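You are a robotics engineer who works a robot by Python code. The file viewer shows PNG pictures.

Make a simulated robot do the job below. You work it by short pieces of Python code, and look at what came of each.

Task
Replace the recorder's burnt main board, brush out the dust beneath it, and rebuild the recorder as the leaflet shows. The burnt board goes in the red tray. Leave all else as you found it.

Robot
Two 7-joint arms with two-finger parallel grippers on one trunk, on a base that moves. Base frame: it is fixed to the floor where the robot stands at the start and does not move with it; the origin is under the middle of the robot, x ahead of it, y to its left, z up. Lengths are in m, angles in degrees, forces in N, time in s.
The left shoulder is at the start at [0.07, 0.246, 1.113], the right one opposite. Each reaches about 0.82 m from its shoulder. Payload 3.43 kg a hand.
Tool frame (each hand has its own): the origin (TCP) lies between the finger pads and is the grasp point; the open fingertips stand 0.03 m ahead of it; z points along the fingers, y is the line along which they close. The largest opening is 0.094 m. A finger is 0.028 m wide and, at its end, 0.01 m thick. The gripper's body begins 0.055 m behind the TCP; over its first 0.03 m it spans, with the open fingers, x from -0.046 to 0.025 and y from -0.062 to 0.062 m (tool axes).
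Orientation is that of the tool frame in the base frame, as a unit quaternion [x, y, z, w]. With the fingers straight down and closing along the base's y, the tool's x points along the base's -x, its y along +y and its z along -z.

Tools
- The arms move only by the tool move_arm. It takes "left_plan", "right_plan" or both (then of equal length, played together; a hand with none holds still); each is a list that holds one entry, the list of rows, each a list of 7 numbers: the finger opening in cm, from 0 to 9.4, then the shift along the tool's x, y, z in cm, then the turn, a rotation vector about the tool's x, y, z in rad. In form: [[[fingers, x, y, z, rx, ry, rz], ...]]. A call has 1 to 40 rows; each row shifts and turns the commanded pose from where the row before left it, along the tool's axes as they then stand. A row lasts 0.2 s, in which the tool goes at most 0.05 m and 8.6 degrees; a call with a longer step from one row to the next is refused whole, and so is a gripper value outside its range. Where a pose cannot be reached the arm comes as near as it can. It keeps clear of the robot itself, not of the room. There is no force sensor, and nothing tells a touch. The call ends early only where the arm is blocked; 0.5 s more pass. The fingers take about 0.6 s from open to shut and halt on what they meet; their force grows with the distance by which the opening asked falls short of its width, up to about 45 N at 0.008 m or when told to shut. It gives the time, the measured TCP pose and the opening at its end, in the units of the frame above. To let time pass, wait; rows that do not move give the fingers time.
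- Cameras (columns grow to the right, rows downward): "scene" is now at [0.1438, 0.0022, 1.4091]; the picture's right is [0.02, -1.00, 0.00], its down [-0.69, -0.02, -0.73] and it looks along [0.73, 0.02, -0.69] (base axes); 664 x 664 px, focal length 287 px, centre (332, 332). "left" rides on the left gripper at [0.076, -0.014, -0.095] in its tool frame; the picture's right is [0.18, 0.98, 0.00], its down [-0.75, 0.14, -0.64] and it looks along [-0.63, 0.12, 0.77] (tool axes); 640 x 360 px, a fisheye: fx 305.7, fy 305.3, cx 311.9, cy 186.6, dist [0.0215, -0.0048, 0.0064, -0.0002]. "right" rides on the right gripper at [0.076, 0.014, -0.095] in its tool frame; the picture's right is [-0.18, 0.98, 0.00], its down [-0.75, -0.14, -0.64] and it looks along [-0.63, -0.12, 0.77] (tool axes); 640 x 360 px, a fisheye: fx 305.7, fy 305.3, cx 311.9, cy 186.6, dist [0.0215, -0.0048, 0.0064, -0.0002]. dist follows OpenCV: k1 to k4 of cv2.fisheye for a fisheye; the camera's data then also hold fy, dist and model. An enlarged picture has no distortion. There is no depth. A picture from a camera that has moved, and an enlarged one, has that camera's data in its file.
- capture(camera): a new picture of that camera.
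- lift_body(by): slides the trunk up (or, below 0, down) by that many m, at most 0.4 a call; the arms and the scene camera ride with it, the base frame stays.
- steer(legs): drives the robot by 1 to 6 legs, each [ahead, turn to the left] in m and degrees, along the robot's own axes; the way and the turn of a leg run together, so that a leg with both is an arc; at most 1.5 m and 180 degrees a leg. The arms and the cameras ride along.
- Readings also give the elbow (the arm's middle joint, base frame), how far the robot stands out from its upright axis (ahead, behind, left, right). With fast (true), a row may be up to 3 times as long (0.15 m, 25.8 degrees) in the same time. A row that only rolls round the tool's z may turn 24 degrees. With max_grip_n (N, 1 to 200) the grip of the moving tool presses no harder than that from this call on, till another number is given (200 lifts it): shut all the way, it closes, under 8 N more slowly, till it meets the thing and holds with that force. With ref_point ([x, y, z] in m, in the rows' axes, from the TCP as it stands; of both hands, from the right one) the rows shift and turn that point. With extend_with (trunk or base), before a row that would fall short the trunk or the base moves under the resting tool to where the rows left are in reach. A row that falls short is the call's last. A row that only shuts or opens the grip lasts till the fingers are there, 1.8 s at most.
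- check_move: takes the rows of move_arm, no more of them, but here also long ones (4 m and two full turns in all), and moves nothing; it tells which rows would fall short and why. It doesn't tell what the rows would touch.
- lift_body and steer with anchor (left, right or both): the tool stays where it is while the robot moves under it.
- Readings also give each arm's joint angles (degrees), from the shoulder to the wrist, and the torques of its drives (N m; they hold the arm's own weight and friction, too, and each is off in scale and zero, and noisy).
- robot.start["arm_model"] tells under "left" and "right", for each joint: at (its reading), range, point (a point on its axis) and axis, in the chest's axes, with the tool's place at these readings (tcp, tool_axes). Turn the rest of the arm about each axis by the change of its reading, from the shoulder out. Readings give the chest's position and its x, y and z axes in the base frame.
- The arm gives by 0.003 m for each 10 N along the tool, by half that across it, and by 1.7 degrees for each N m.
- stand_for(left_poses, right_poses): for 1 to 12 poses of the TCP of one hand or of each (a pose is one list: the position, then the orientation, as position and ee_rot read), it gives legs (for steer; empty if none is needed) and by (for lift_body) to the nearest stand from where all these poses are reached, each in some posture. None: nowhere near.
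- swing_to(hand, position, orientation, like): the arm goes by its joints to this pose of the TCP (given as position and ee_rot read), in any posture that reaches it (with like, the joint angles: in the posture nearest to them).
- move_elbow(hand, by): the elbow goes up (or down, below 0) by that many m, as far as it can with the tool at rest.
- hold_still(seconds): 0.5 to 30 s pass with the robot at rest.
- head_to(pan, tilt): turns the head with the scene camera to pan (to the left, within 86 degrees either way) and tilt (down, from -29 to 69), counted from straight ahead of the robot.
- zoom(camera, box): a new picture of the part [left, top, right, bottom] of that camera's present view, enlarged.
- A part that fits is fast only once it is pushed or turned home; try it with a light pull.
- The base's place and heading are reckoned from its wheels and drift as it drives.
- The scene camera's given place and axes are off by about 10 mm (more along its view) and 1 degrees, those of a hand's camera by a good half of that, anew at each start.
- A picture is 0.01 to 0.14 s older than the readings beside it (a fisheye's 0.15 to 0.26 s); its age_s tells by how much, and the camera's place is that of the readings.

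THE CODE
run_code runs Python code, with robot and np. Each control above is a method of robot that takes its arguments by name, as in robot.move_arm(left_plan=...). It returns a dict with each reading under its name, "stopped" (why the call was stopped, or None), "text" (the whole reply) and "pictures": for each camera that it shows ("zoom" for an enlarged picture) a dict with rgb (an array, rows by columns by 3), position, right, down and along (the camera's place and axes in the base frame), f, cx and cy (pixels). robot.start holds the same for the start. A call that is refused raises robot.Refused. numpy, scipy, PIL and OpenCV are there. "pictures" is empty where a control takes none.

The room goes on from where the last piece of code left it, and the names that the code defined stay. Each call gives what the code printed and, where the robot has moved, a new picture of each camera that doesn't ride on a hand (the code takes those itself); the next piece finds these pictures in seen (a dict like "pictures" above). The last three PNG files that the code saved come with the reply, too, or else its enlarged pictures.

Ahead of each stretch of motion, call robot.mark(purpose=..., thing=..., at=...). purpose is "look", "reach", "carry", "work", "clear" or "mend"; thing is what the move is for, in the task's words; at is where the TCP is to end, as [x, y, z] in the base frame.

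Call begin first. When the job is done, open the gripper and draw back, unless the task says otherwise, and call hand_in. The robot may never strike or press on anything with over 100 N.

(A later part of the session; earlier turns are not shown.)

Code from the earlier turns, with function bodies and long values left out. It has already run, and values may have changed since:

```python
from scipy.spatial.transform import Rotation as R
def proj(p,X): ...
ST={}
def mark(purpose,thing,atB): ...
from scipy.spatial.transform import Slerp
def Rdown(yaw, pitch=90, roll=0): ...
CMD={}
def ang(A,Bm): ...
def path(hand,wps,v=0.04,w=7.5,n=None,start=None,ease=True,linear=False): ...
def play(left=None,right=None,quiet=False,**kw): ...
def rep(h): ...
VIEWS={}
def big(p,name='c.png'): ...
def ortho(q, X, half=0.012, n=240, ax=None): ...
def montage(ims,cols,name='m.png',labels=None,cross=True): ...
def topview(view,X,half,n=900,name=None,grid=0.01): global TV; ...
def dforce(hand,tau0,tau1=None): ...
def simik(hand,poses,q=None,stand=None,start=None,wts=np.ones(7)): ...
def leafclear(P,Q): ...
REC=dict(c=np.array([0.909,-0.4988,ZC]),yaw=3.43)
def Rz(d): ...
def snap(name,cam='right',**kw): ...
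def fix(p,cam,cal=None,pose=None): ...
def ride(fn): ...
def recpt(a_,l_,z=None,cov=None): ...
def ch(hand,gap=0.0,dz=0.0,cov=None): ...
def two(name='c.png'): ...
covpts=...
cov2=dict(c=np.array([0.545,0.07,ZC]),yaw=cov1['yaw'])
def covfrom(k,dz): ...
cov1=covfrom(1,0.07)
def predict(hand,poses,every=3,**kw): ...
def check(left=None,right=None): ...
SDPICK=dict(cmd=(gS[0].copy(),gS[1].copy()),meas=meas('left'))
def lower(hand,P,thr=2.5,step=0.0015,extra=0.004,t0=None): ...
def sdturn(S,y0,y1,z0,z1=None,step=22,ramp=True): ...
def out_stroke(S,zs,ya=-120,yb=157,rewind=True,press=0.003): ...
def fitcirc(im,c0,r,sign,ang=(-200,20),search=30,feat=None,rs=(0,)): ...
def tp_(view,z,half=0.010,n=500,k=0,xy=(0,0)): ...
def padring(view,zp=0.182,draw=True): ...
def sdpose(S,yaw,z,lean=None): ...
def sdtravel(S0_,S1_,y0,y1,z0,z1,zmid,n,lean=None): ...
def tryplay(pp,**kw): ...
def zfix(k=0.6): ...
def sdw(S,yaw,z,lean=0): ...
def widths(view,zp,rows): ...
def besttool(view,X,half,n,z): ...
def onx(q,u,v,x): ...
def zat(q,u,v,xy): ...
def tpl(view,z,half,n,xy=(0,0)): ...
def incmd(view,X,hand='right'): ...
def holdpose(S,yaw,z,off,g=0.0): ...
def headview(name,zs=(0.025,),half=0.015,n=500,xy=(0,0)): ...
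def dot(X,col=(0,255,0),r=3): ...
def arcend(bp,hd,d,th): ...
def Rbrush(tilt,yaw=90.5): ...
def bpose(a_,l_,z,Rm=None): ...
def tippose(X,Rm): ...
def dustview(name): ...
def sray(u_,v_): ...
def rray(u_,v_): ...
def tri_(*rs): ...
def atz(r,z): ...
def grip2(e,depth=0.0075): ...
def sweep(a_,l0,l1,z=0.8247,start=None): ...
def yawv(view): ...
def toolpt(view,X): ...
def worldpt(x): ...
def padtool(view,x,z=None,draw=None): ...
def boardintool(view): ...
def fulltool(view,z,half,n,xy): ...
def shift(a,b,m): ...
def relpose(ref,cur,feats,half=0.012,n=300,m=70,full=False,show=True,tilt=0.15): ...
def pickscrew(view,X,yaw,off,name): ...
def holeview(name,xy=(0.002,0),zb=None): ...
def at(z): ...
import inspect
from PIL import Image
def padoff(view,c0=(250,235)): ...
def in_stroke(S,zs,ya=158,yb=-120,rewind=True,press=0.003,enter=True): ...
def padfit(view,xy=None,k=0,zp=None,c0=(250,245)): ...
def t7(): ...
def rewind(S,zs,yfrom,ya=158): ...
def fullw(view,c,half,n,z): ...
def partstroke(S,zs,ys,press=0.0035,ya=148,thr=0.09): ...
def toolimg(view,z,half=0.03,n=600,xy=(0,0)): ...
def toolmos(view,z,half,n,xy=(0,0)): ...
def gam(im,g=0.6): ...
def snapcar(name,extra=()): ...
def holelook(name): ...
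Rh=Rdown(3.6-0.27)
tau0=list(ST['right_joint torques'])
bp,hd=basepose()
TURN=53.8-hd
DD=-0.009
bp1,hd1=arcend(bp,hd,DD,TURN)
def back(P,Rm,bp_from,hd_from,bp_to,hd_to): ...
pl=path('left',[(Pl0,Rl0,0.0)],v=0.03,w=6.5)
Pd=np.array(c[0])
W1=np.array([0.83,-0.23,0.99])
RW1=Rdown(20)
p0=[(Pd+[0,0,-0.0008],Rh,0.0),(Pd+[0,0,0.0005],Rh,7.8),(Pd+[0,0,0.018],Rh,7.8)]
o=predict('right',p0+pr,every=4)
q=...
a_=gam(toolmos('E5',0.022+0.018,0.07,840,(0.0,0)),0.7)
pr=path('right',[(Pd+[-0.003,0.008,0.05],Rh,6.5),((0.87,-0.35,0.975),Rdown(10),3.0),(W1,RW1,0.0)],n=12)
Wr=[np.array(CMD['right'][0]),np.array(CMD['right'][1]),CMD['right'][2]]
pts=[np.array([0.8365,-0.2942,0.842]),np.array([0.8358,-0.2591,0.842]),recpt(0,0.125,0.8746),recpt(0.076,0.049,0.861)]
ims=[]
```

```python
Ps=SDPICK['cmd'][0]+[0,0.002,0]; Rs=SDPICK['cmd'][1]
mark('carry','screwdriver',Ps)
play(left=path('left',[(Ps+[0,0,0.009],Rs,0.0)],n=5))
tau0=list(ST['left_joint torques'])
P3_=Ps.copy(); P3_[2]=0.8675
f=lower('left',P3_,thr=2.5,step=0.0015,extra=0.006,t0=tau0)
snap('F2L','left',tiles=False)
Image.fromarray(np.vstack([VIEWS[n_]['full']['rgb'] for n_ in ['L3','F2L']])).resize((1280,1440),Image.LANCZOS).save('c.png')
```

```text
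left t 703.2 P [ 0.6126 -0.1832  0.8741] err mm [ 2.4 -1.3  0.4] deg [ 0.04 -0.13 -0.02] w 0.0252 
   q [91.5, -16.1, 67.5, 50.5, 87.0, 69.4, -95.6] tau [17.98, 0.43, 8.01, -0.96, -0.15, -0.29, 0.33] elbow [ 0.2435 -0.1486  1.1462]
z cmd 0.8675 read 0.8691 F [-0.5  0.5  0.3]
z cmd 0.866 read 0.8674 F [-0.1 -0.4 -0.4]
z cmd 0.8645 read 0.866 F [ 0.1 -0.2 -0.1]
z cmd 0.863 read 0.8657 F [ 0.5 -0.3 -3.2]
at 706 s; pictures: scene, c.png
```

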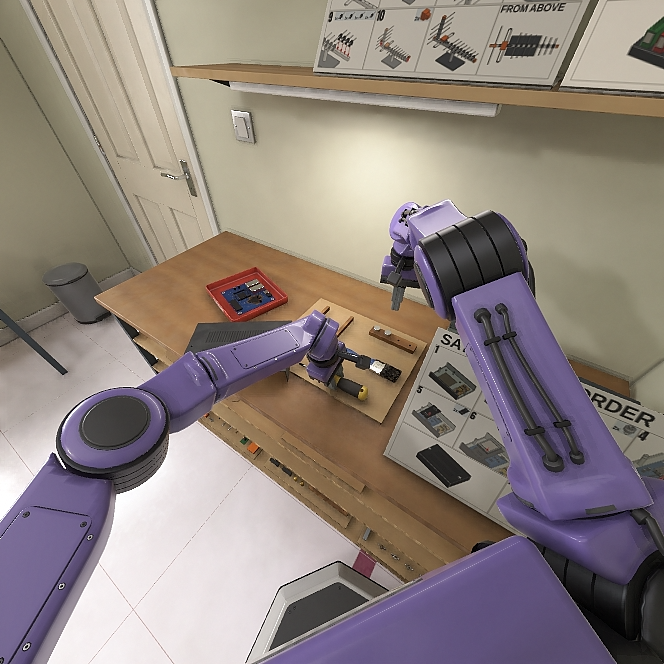

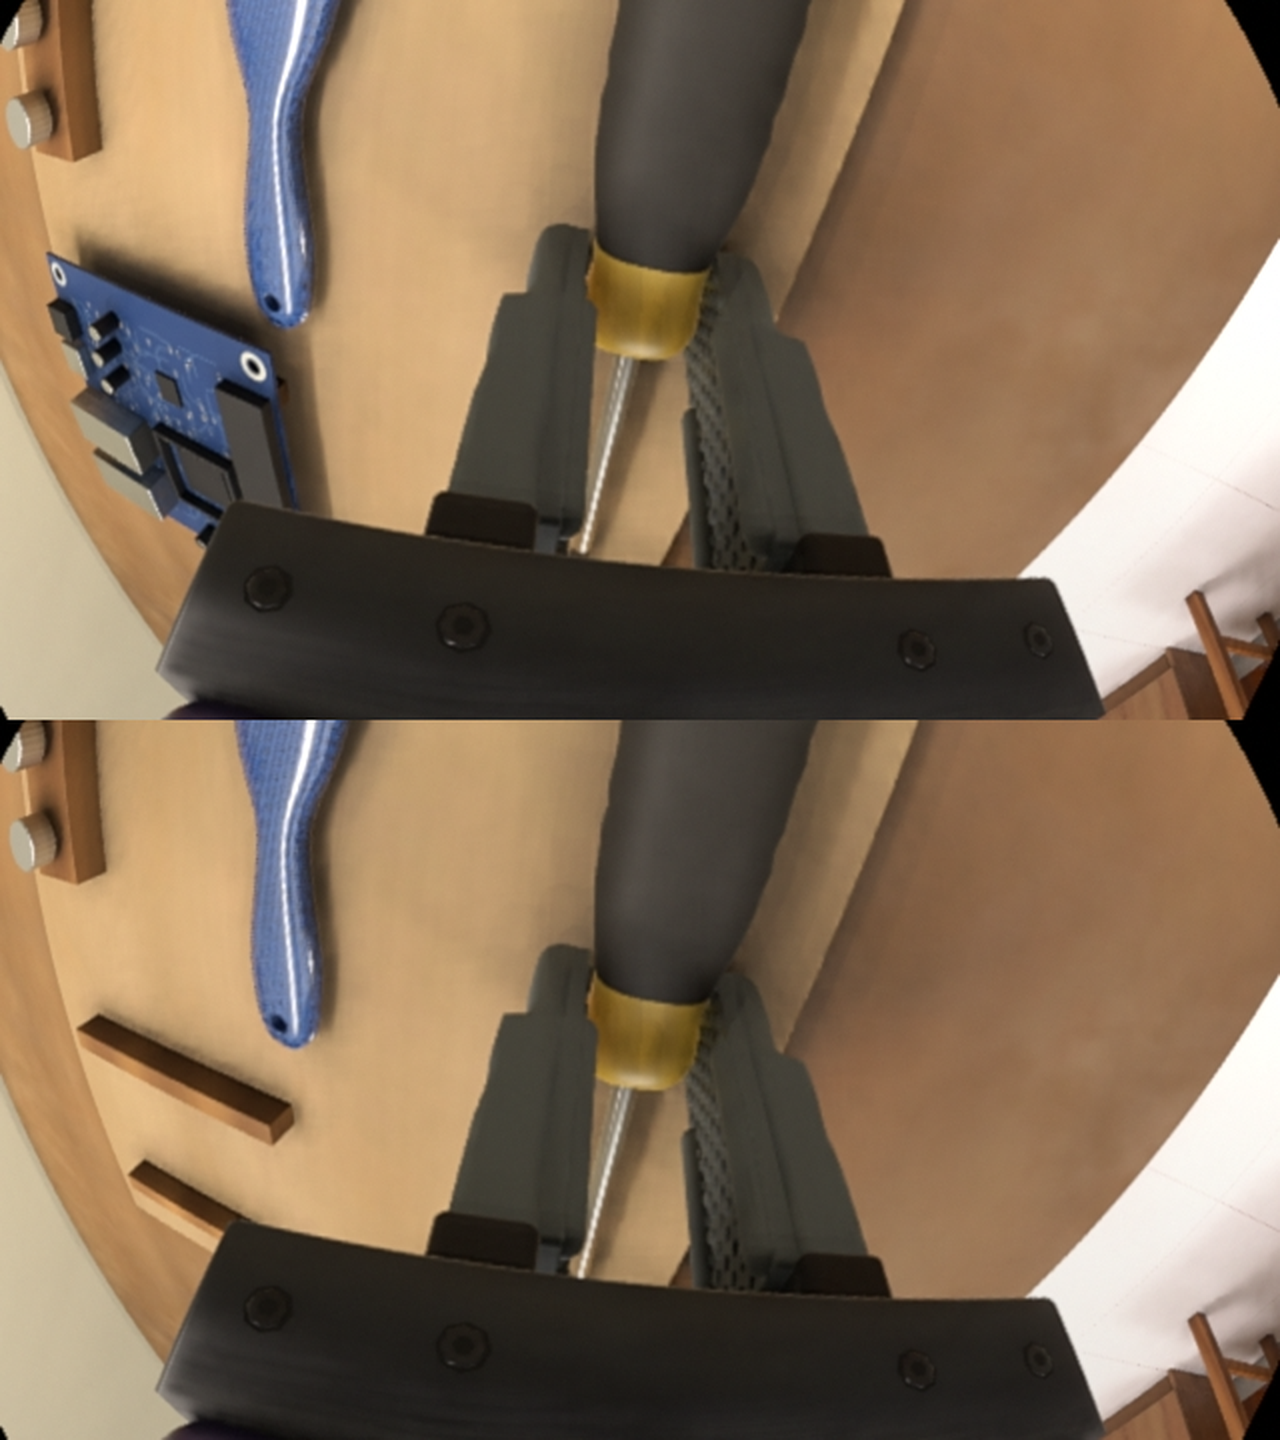

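```python
c=CMD['left']; Pd=np.array(c[0])
Pu=Pd-Rs[:,2]*0.05+np.array([-0.012,0.025,0.05])
mark('clear','screwdriver',Pu)
play(left=[(Pd+[0,0,0.001],Rs,3.4),(Pd+[0,0,0.001],Rs,4.4),(Pd+[0,0,0.001],Rs,4.4)]+path('left',[(Pd-Rs[:,2]*0.035,Rs,4.4),(Pu,Rs,3.0)],start=(Pd+[0,0,0.001],Rs,4.4),v=0.03))
snap('F3L','left')
big(VIEWS['F3L']['full'])
Image.fromarray(np.vstack([np.hstack([VIEWS[a]['full']['rgb'],VIEWS[b]['full']['rgb']]) for a,b in [('L0','b0'),('L1','b1'),('cL0','cR0'),('cL1','cR1')]])).save('m.png')
for n_ in ['b0','b1','cR0','cL0','cR1','cL1']: print(n_,VIEWS[n_]['cam'],np.round(VIEWS[n_]['pose'][0],4),np.round(VIEWS[n_]['cmd'][0],4),VIEWS[n_]['base'],len(VIEWS[n_]['tiles']))
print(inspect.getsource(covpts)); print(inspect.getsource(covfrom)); print(cov1,cov2)
```

```text
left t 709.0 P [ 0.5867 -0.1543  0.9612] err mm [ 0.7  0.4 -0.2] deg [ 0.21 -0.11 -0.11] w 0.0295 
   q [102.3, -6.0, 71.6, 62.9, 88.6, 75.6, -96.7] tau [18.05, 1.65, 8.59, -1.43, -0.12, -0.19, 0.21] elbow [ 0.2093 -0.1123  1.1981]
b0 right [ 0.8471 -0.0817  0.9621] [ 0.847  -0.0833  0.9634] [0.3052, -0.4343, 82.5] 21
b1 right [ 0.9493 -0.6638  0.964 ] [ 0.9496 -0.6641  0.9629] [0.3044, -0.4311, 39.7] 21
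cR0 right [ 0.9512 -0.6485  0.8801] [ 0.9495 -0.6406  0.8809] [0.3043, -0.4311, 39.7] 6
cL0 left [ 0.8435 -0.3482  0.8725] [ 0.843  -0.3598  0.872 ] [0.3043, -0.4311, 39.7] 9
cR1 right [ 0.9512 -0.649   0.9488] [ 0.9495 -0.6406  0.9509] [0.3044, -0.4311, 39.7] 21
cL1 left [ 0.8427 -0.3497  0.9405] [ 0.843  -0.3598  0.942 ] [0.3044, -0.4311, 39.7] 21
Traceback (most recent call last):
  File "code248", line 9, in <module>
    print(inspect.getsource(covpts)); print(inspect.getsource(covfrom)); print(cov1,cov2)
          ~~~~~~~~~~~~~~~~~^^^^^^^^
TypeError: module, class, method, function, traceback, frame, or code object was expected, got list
at 709 s; pictures: scene, c.png, m.png
```

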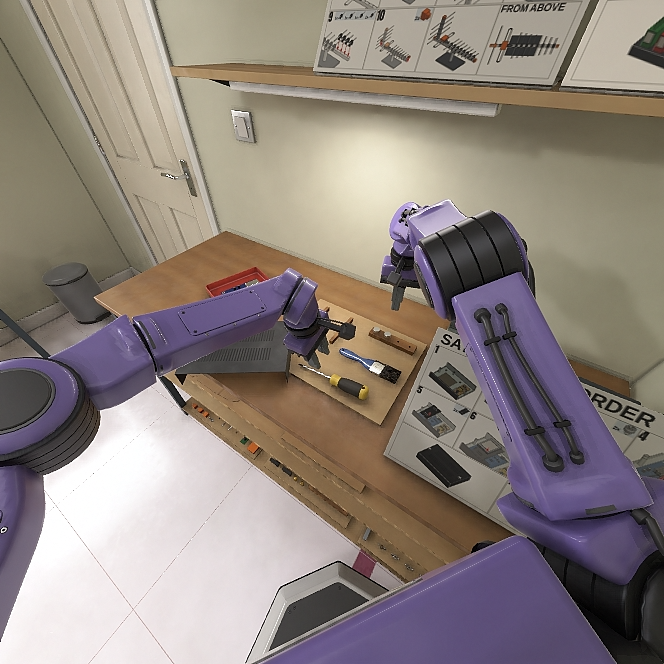

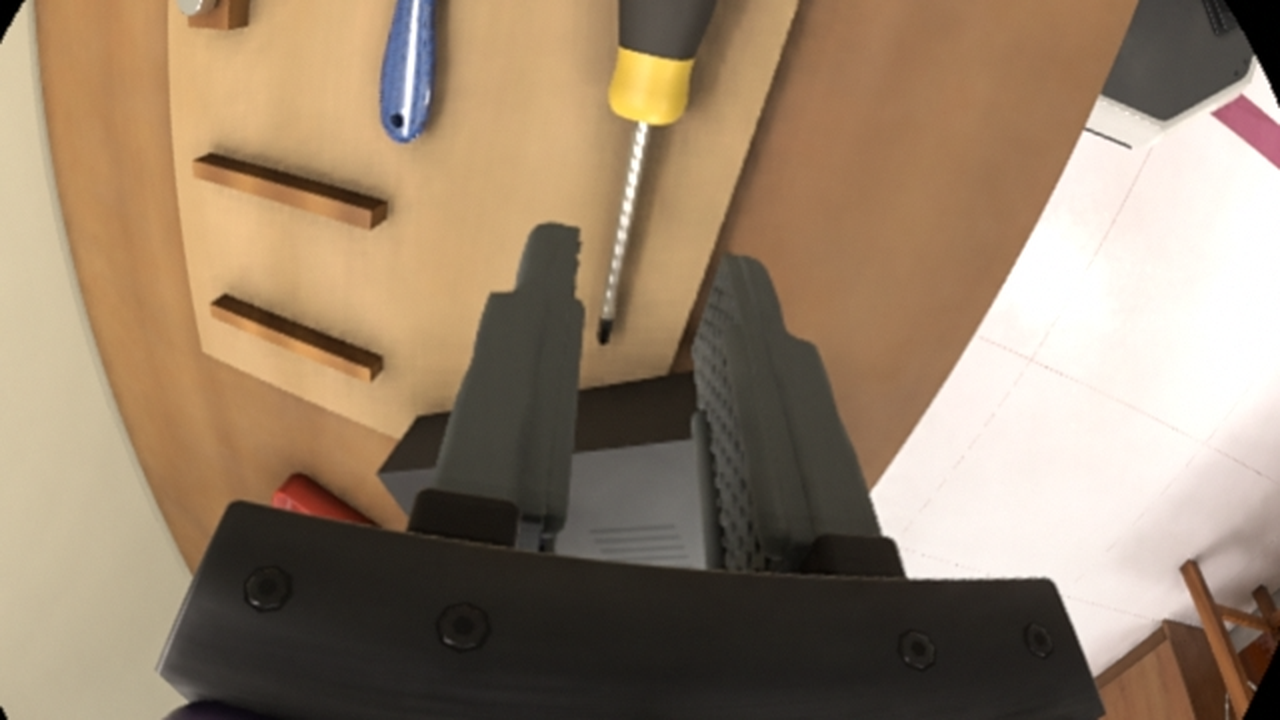

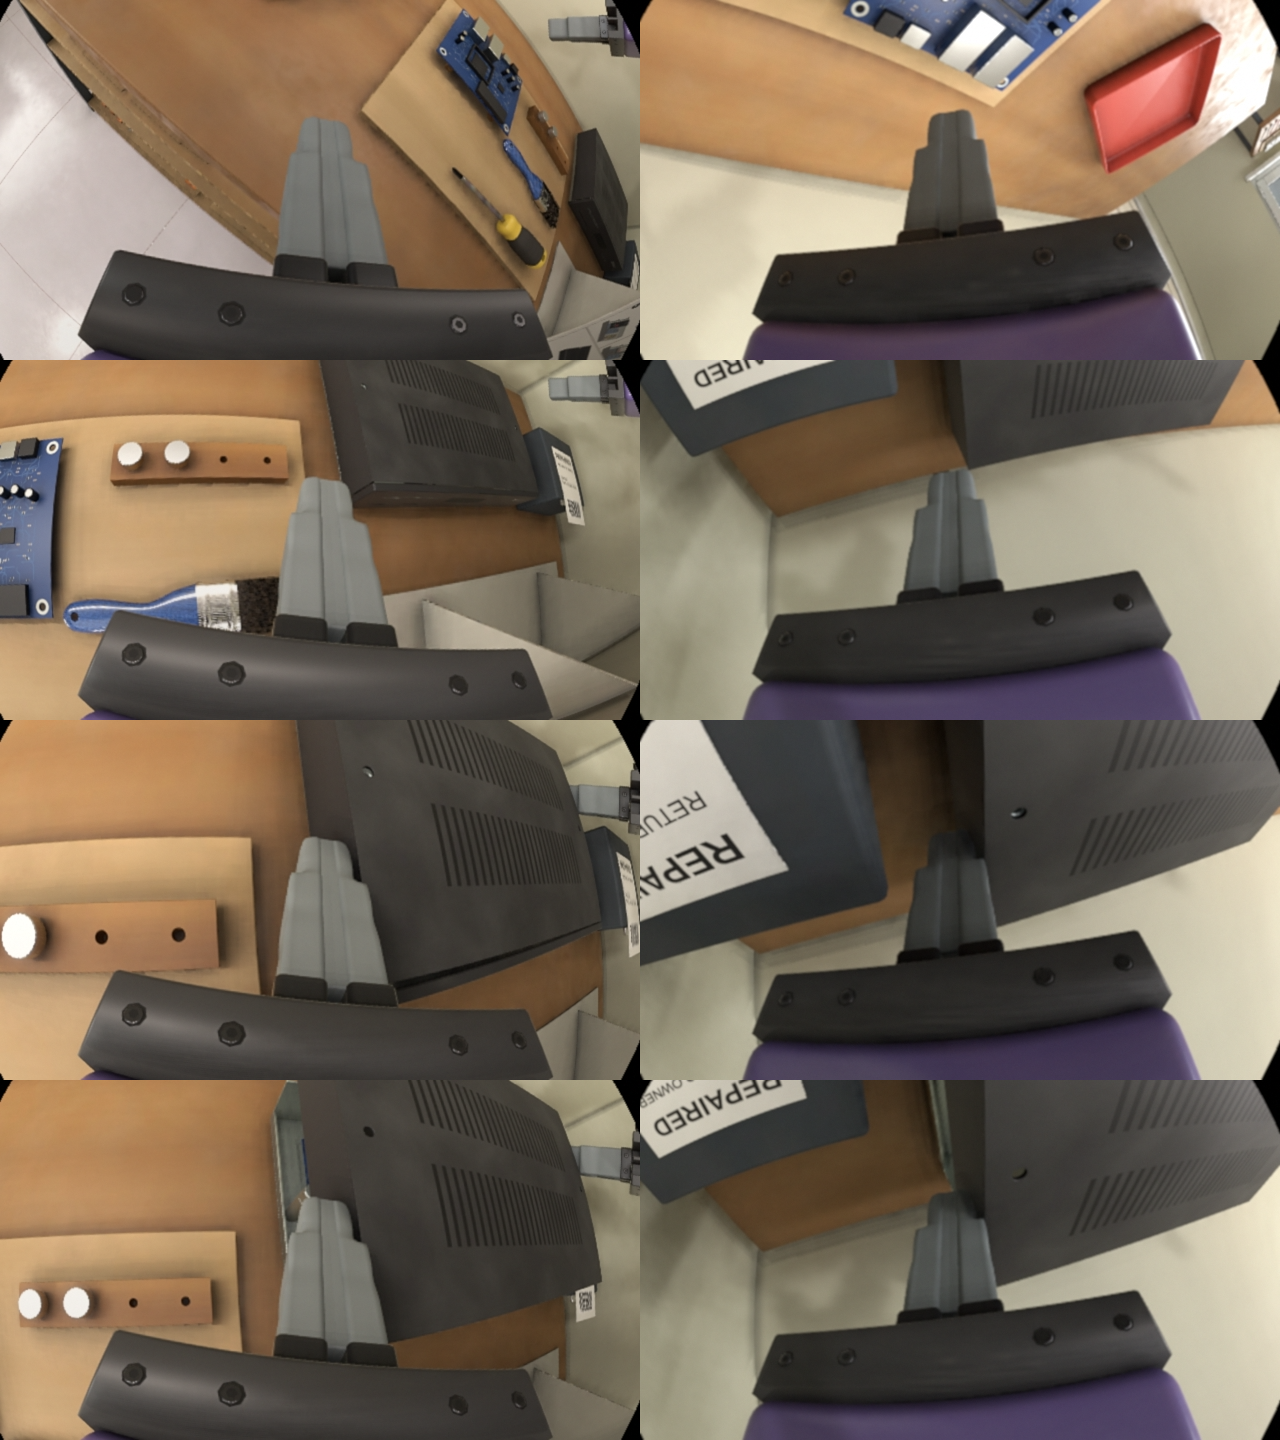

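```python
print(covpts); print(cov1,cov2)
def sheet(view,name,size=400,cols=4):
    ims=[gam(np.array(Image.fromarray(t['rgb']).resize((size,size),Image.LANCZOS)),0.6) for t in VIEWS[view]['tiles']]
    montage(ims,cols,name,labels=[str(i) for i in range(len(ims))],cross=False)
sheet('cL0','m.png',450,3); sheet('cR0','m2.png',450,3)
```

```text
[array([ 0.9015, -0.3737,  0.877 ]), array([ 0.9165, -0.6239,  0.877 ]), array([ 0.9574, -0.4057,  0.8772]), array([ 1.0081, -0.6311,  0.877 ]), array([ 0.9916, -0.3556,  0.877 ]), array([ 0.8099, -0.3665,  0.877 ]), array([ 0.8264, -0.642 ,  0.877 ]), array([ 0.8364, -0.2941,  0.8423]), array([ 0.8357, -0.2591,  0.8422]), array([ 0.8869, -0.3296,  0.8275])]
{'c': array([ 0.7947, -0.1055,  0.8777]), 'yaw': np.float64(35.07262951499823)} {'c': array([0.545, 0.07 , 0.877]), 'yaw': 35.03}
at 709 s; pictures: m.png, m2.png
```

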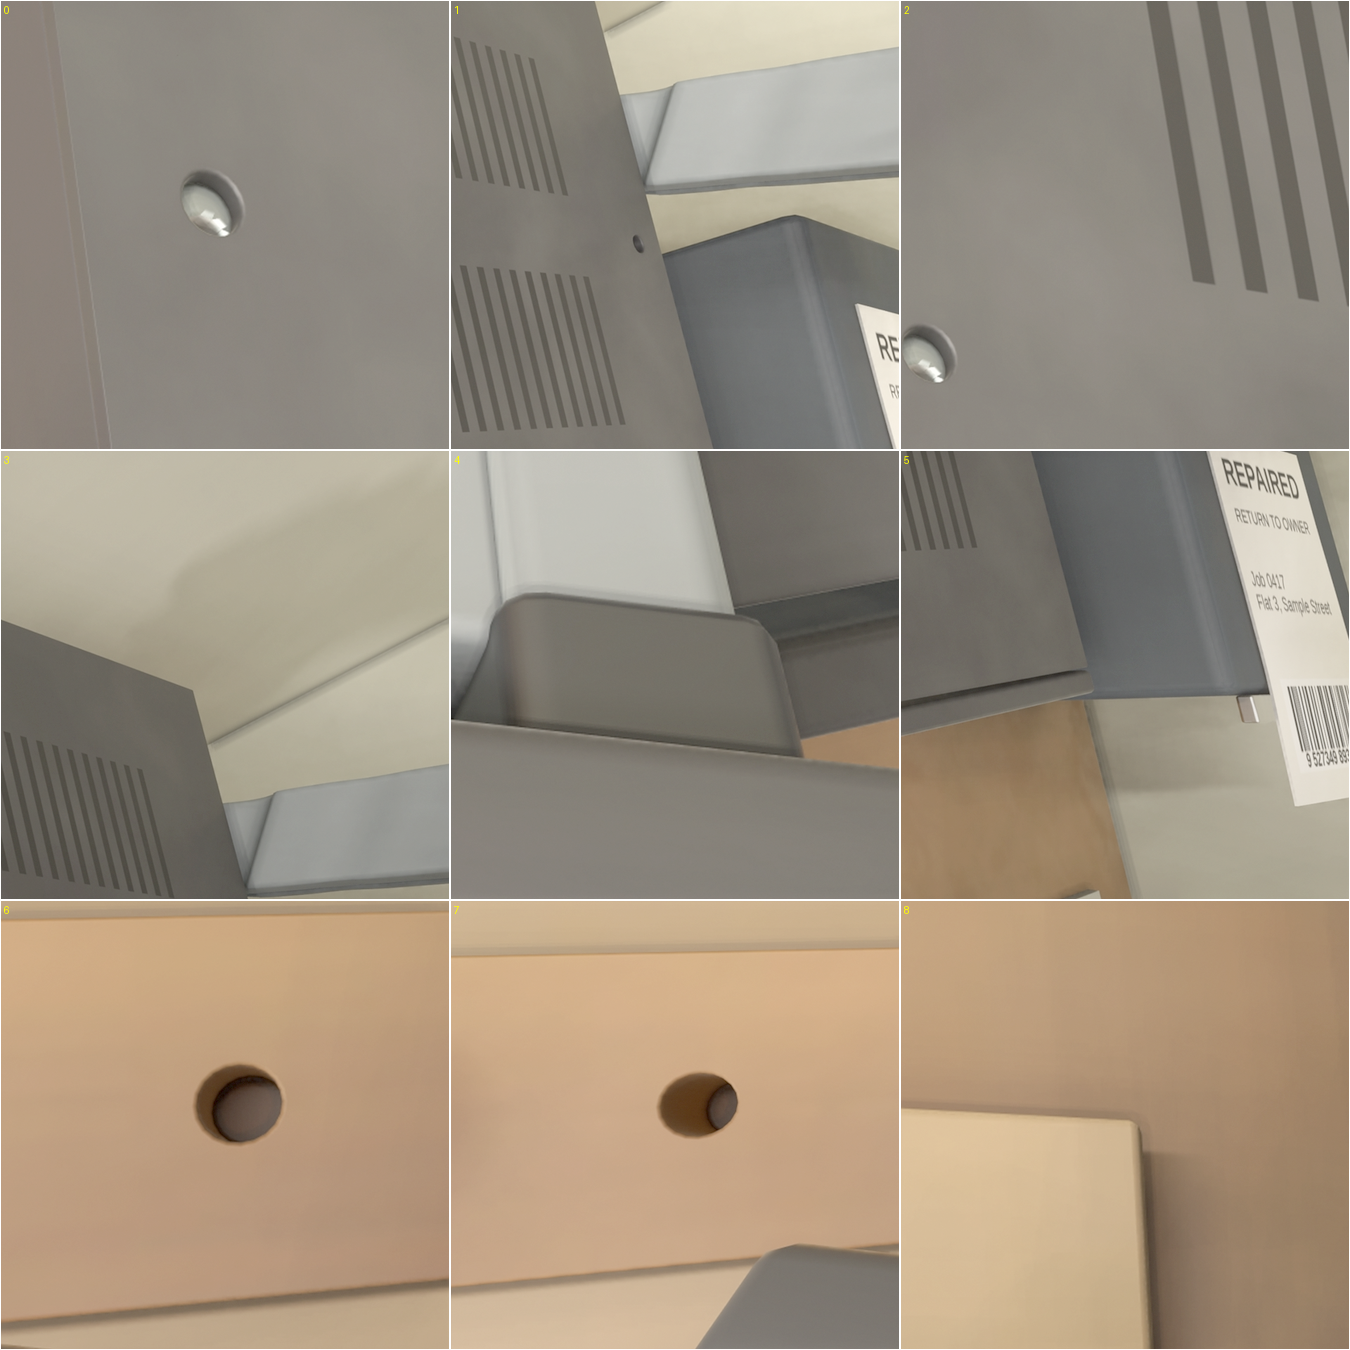

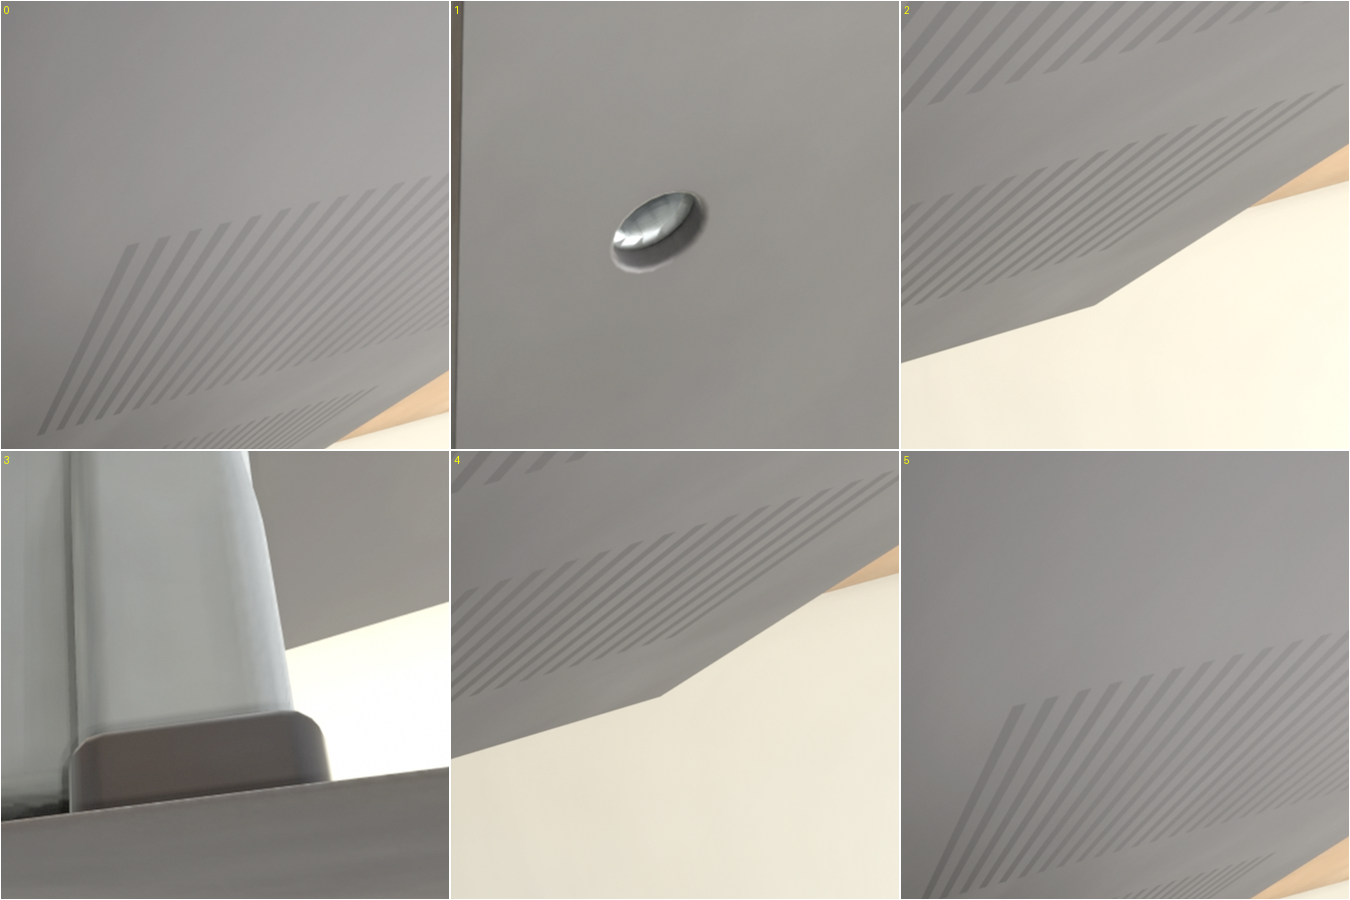

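```python
def recview(view,a_,l_,z,half,n,cov=None,g=0.6):
    cov=cov or REC; V=VIEWS[view]; X=recpt(a_,l_,z,cov); Rr=Rz(cov['yaw'])
    ax=(Rr@np.array([0,-1.,0]),Rr@np.array([-1.,0,0]))
    out,G=ortho(fix(V['full'],V['cam']),X,half,n,ax); score=np.zeros((n,n))
    for t in V['tiles']:
        q=fix(t,V['cam']); im,_=ortho(q,X,half,n,ax); uv=proj(q,G.reshape(-1,3)).reshape(n,n,2); m_=t['rgb'].shape[0]
        d=np.minimum(np.minimum(uv[...,0],uv[...,1]),np.minimum(m_-uv[...,0],m_-uv[...,1])); fr=((G-q['position'])@q['along']>0)
        sc=np.where((d>2)&fr,q['f']+np.minimum(d,100)*0.01,0); u_=sc>score; out[u_]=im[u_]; score[u_]=sc[u_]
    return gam(out,g)
for n_ in VIEWS:
    v=VIEWS[n_]
    if v['cam']=='right' and len(v['tiles'])>=15: print(n_,np.round(v['pose'][0],3),round(yawv(n_)),end=' | ')
Image.fromarray(recview('d1',0,0,0.8746,0.16,1280)).save('t.png')
Image.fromarray(recview('a2',0,0,0.877,0.16,1280)).save('t2.png')
```

```text
a0 [ 0.587 -0.263  0.98 ] 65 | a1 [ 0.799 -0.27   1.   ] 5 | a2 [ 0.865 -0.335  0.975] -55 | a3 [ 0.898 -0.38   0.945] -129 | r0 [ 0.916 -0.618  0.939] -168 | r5 [ 0.836 -0.224  0.934] 90 | b0 [ 0.847 -0.082  0.962] 46 | b1 [ 0.949 -0.664  0.964] 4 | cR1 [ 0.951 -0.649  0.949] 3 | d0 [ 0.872 -0.4    0.986] 5 | d1 [ 0.872 -0.406  0.986] 4 | d2 [ 0.902 -0.449  0.938] 3 | e0 [ 0.9   -0.45   0.933] 3 | f0 [ 0.89  -0.409  0.965] 4 | f1 [ 0.887 -0.445  0.919] 4 | D0 [ 0.966 -0.281  0.904] 1 | D2 [ 0.892 -0.448  0.909] 3 | D5 [ 0.89  -0.448  0.881] 3 | D6 [ 0.908 -0.445  0.933] 4 | E0 [ 0.965 -0.282  0.897] 1 | E1 [ 0.964 -0.278  0.854] 1 | E2 [ 0.904 -0.447  0.904] 4 | E4 [ 0.905 -0.448  0.892] 3 | E5 [ 0.905 -0.448  0.908] 3 | F0 [ 0.83  -0.23   0.989] 20 | F1 [ 0.831 -0.229  0.987] 20 |
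at 709 s; pictures: t.png, t2.png
```

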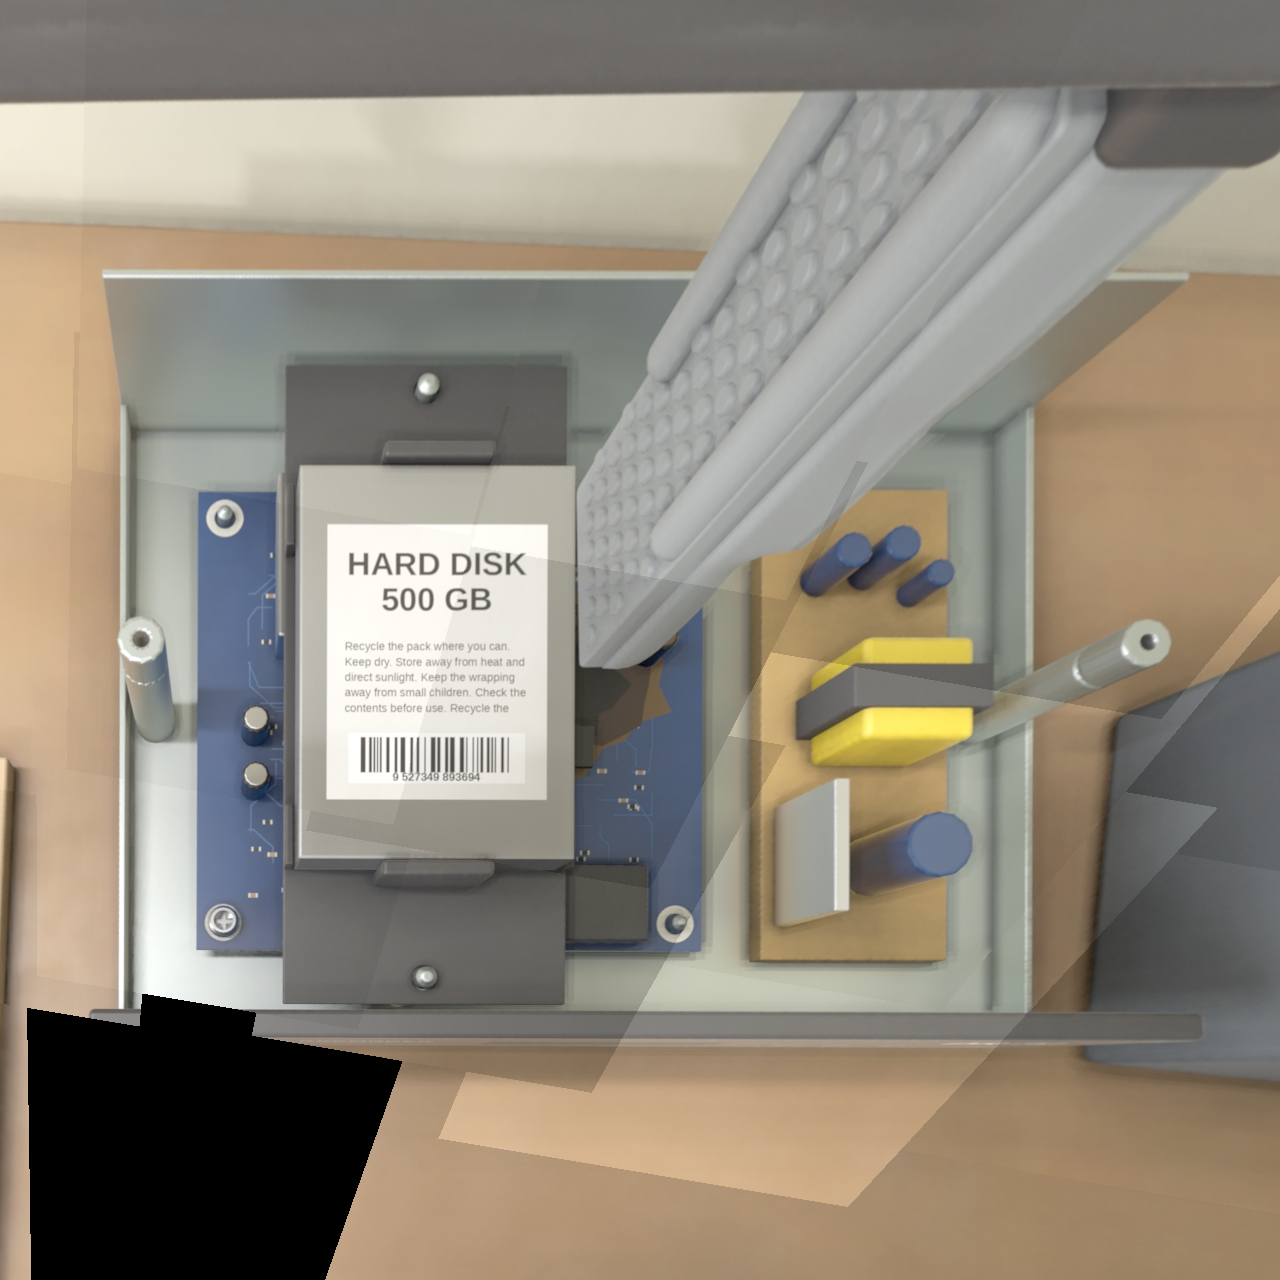

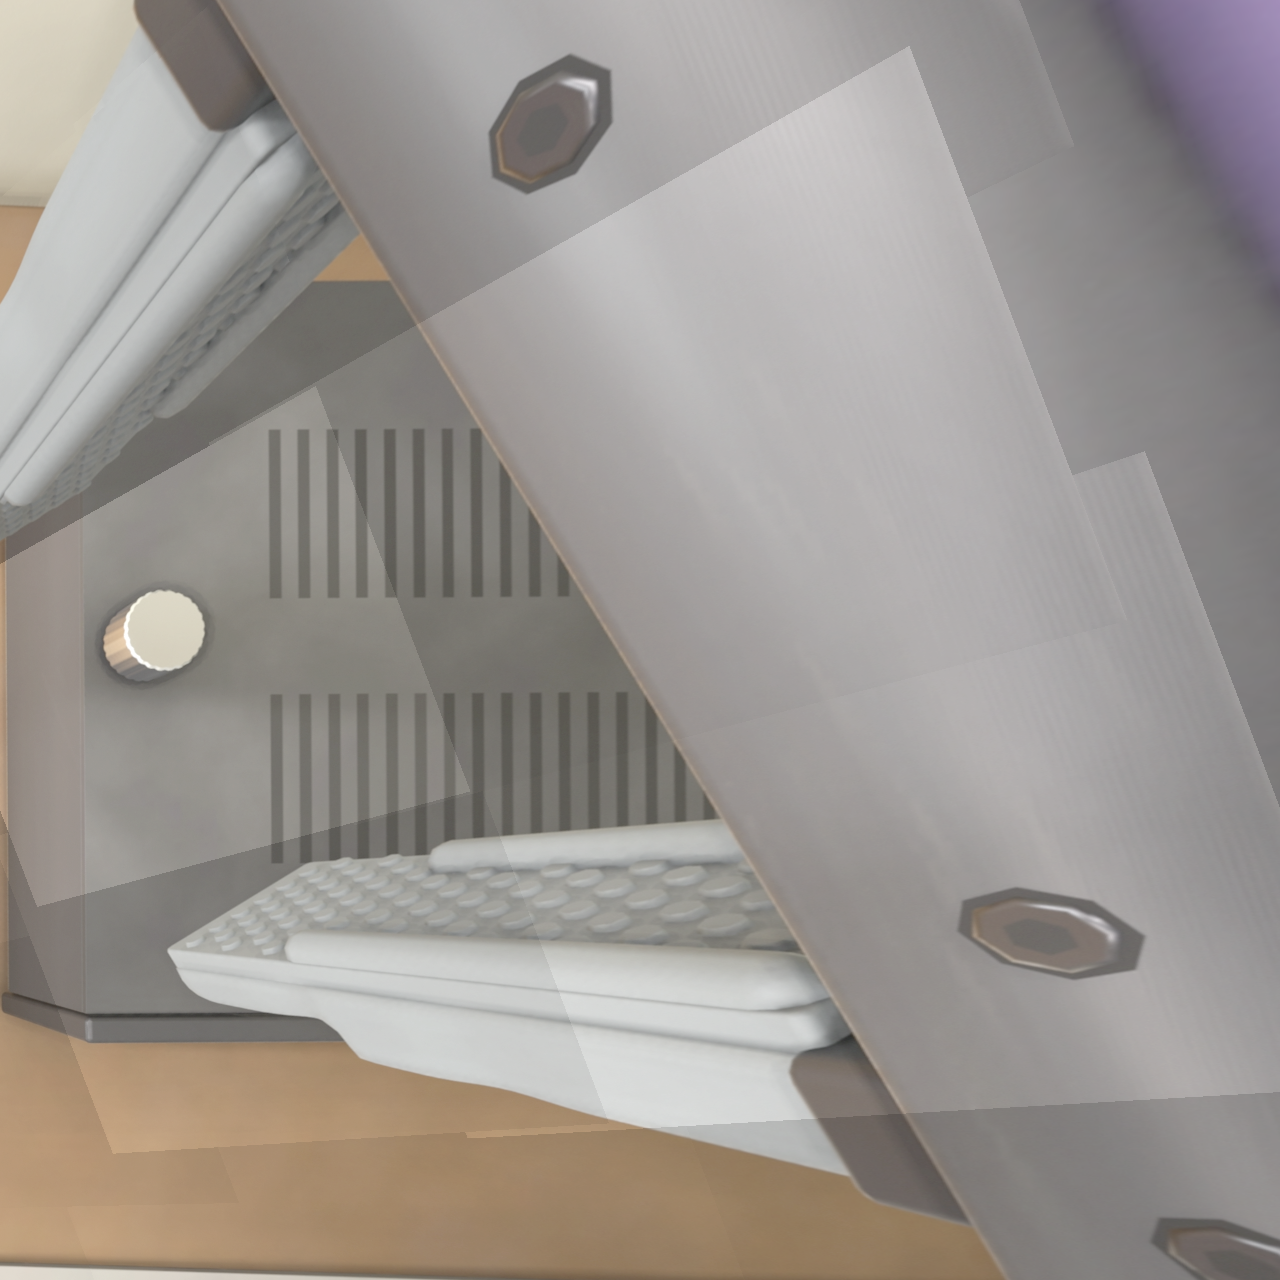

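```python
COVN=dict(c=np.array([0.547,0.080,0.877]),yaw=35.0)
hl=ch('left',0.015,0.045,COVN); hr=ch('right',0.015,0.05,COVN)
print(hl[0],hr[0],ang(CMD['left'][1],hl[1]),ang(CMD['right'][1],hr[1]))
sl=Slerp([0,1],R.from_matrix(np.array([CMD['left'][1],hl[1]])))
pl=path('left',[((0.52,-0.04,0.985),sl(0.38).as_matrix(),1.5),((0.435,0.11,0.965),sl(0.8).as_matrix(),0.0),hl],v=0.035,w=7.8)
N=len(pl); print(N)
pr0=path('right',[((0.76,-0.13,0.98),Slerp([0,1],R.from_matrix(np.array([CMD['right'][1],hr[1]])))(0.5).as_matrix(),0.0),hr],n=11)
pr=[tuple(CMD['right'])]*(N-len(pr0))+pr0
ol=predict('left',pl,every=3); orr=predict('right',pr0,every=3)
def body(p): return [p[0]+p[1]@np.array(x) for x in [(0,0,0.03),(0,0,0),(0,0.062,-0.07),(0,-0.062,-0.07),(0.107,0,-0.1),(-0.046,0,-0.07),(0,0,-0.19)]]
print([round(min(np.linalg.norm(a-b) for a in body(l_) for b in body(r_)),3) for l_,r_ in zip(pl,pr)])
print('low',min(x[2] for p in pl for x in body(p)),min(x[2] for p in pr for x in body(p)))
check(left=pl,right=pr)
```

```text
[0.3998 0.1871 0.917 ] [ 0.6712 -0.0399  0.9309] 114.3900514217022 31.29482783985677
16
0 [102.  -3.  72.  65.  89.  75. -94.] elbow [ 0.2   -0.103  1.202] wrist [ 0.53  -0.134  1.148] leaf 0.29 shelf 0.379 err 0.0
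3 [101.  12.  76.  75.  91.  67. -76.] elbow [ 0.138 -0.055  1.197] wrist [ 0.471 -0.063  1.154] leaf 0.38 shelf 0.424 err 0.0001
6 [ 97.  26.  79.  81.  92.  59. -61.] elbow [ 0.075 -0.027  1.18 ] wrist [0.408 0.004 1.143] leaf 0.461 shelf 0.484 err 0.0001
9 [ 93.  37.  81.  83.  95.  51. -48.] elbow [ 0.019 -0.015  1.157] wrist [0.343 0.065 1.119] leaf 0.536 shelf 0.553 err 0.0
12 [ 87.  45.  85.  80. 100.  43. -37.] elbow [-0.018 -0.015  1.134] wrist [0.286 0.119 1.087] leaf 0.598 shelf 0.618 err 0.0
15 [ 78.  45.  88.  70. 107.  35. -32.] elbow [-0.023 -0.019  1.104] wrist [0.251 0.162 1.032] leaf 0.633 shelf 0.676 err 0.0001
0 [123.  -3. -29.  63.  51. -78.  29.] elbow [ 0.546 -0.384  1.286] wrist [ 0.821 -0.223  1.18 ] leaf 0.163 shelf 0.177 err 0.0
3 [125. -10. -25.  67.  53. -66.  22.] elbow [ 0.512 -0.368  1.292] wrist [ 0.765 -0.183  1.171] leaf 0.179 shelf 0.207 err 0.0001
6 [126. -16. -20.  71.  55. -54.  15.] elbow [ 0.482 -0.354  1.291] wrist [ 0.708 -0.149  1.151] leaf 0.199 shelf 0.256 err 0.0
9 [124. -22. -15.  73.  57. -39.   7.] elbow [ 0.458 -0.34   1.277] wrist [ 0.651 -0.121  1.11 ] leaf 0.22 shelf 0.321 err 0.0
10 [123. -22. -14.  73.  57. -37.   5.] elbow [ 0.455 -0.337  1.274] wrist [ 0.641 -0.117  1.102] leaf 0.224 shelf 0.333 err 0.0
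[np.float64(0.166), np.float64(0.174), np.float64(0.187), np.float64(0.206), np.float64(0.229), np.float64(0.245), np.float64(0.254), np.float64(0.267), np.float64(0.28), np.float64(0.285), np.float64(0.293), np.float64(0.296), np.float64(0.297), np.float64(0.3), np.float64(0.298), np.float64(0.295)]
low 0.898911460051267 0.9038690922811712
every row is in reach
at 709 s; pictures: scene
```

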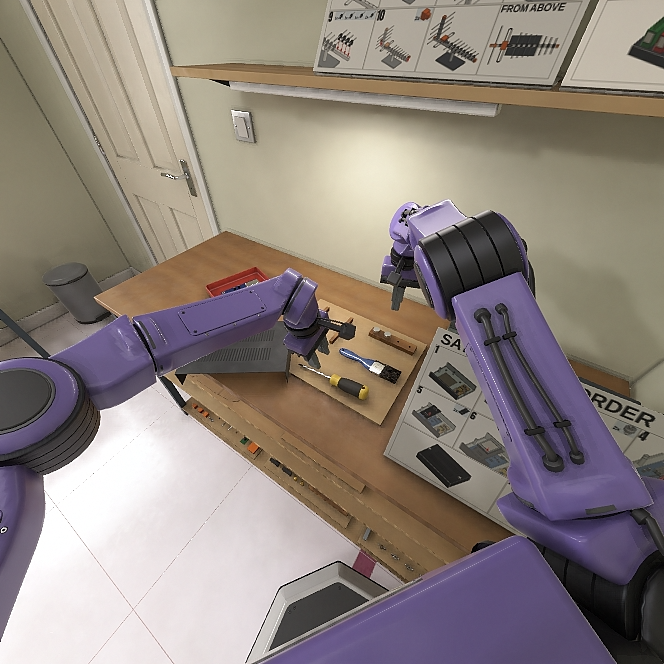

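```python
mark('reach','cover',ch('right',0,0,COVN)[0])
play(left=pl,right=pr)
snap('G0R','right'); snap('G0L','left')
Image.fromarray(recview('G0R',0,0,0.877,0.16,1280,COVN)).save('t.png')
Image.fromarray(recview('G0L',0,0,0.872,0.16,1280,COVN)).save('t2.png')
```

```text
left t 713.6 P [0.4014 0.1867 0.9162] err mm [ 1.5 -0.5 -0.8] deg [-0.1  -0.03  0.23] w 0.0 
   q [78.8, 45.0, 87.5, 70.3, 108.0, 34.8, -32.0] tau [19.76, 1.27, 10.11, 2.2, 0.01, -0.42, 0.27] elbow [-0.0204 -0.018   1.1063]
right t 713.6 P [ 0.6718 -0.0381  0.9286] err mm [ 0.6  1.8 -2.3] deg [ 0.07  0.09 -0.26] w 0.0 
   q [123.8, -15.0, -4.8, 72.1, 37.2, -32.2, 14.1] tau [17.02, 1.5, -1.68, -6.92, 0.09, 0.32, 0.03] elbow [ 0.4843 -0.349   1.2803]
at 714 s; pictures: scene, t.png, t2.png
```

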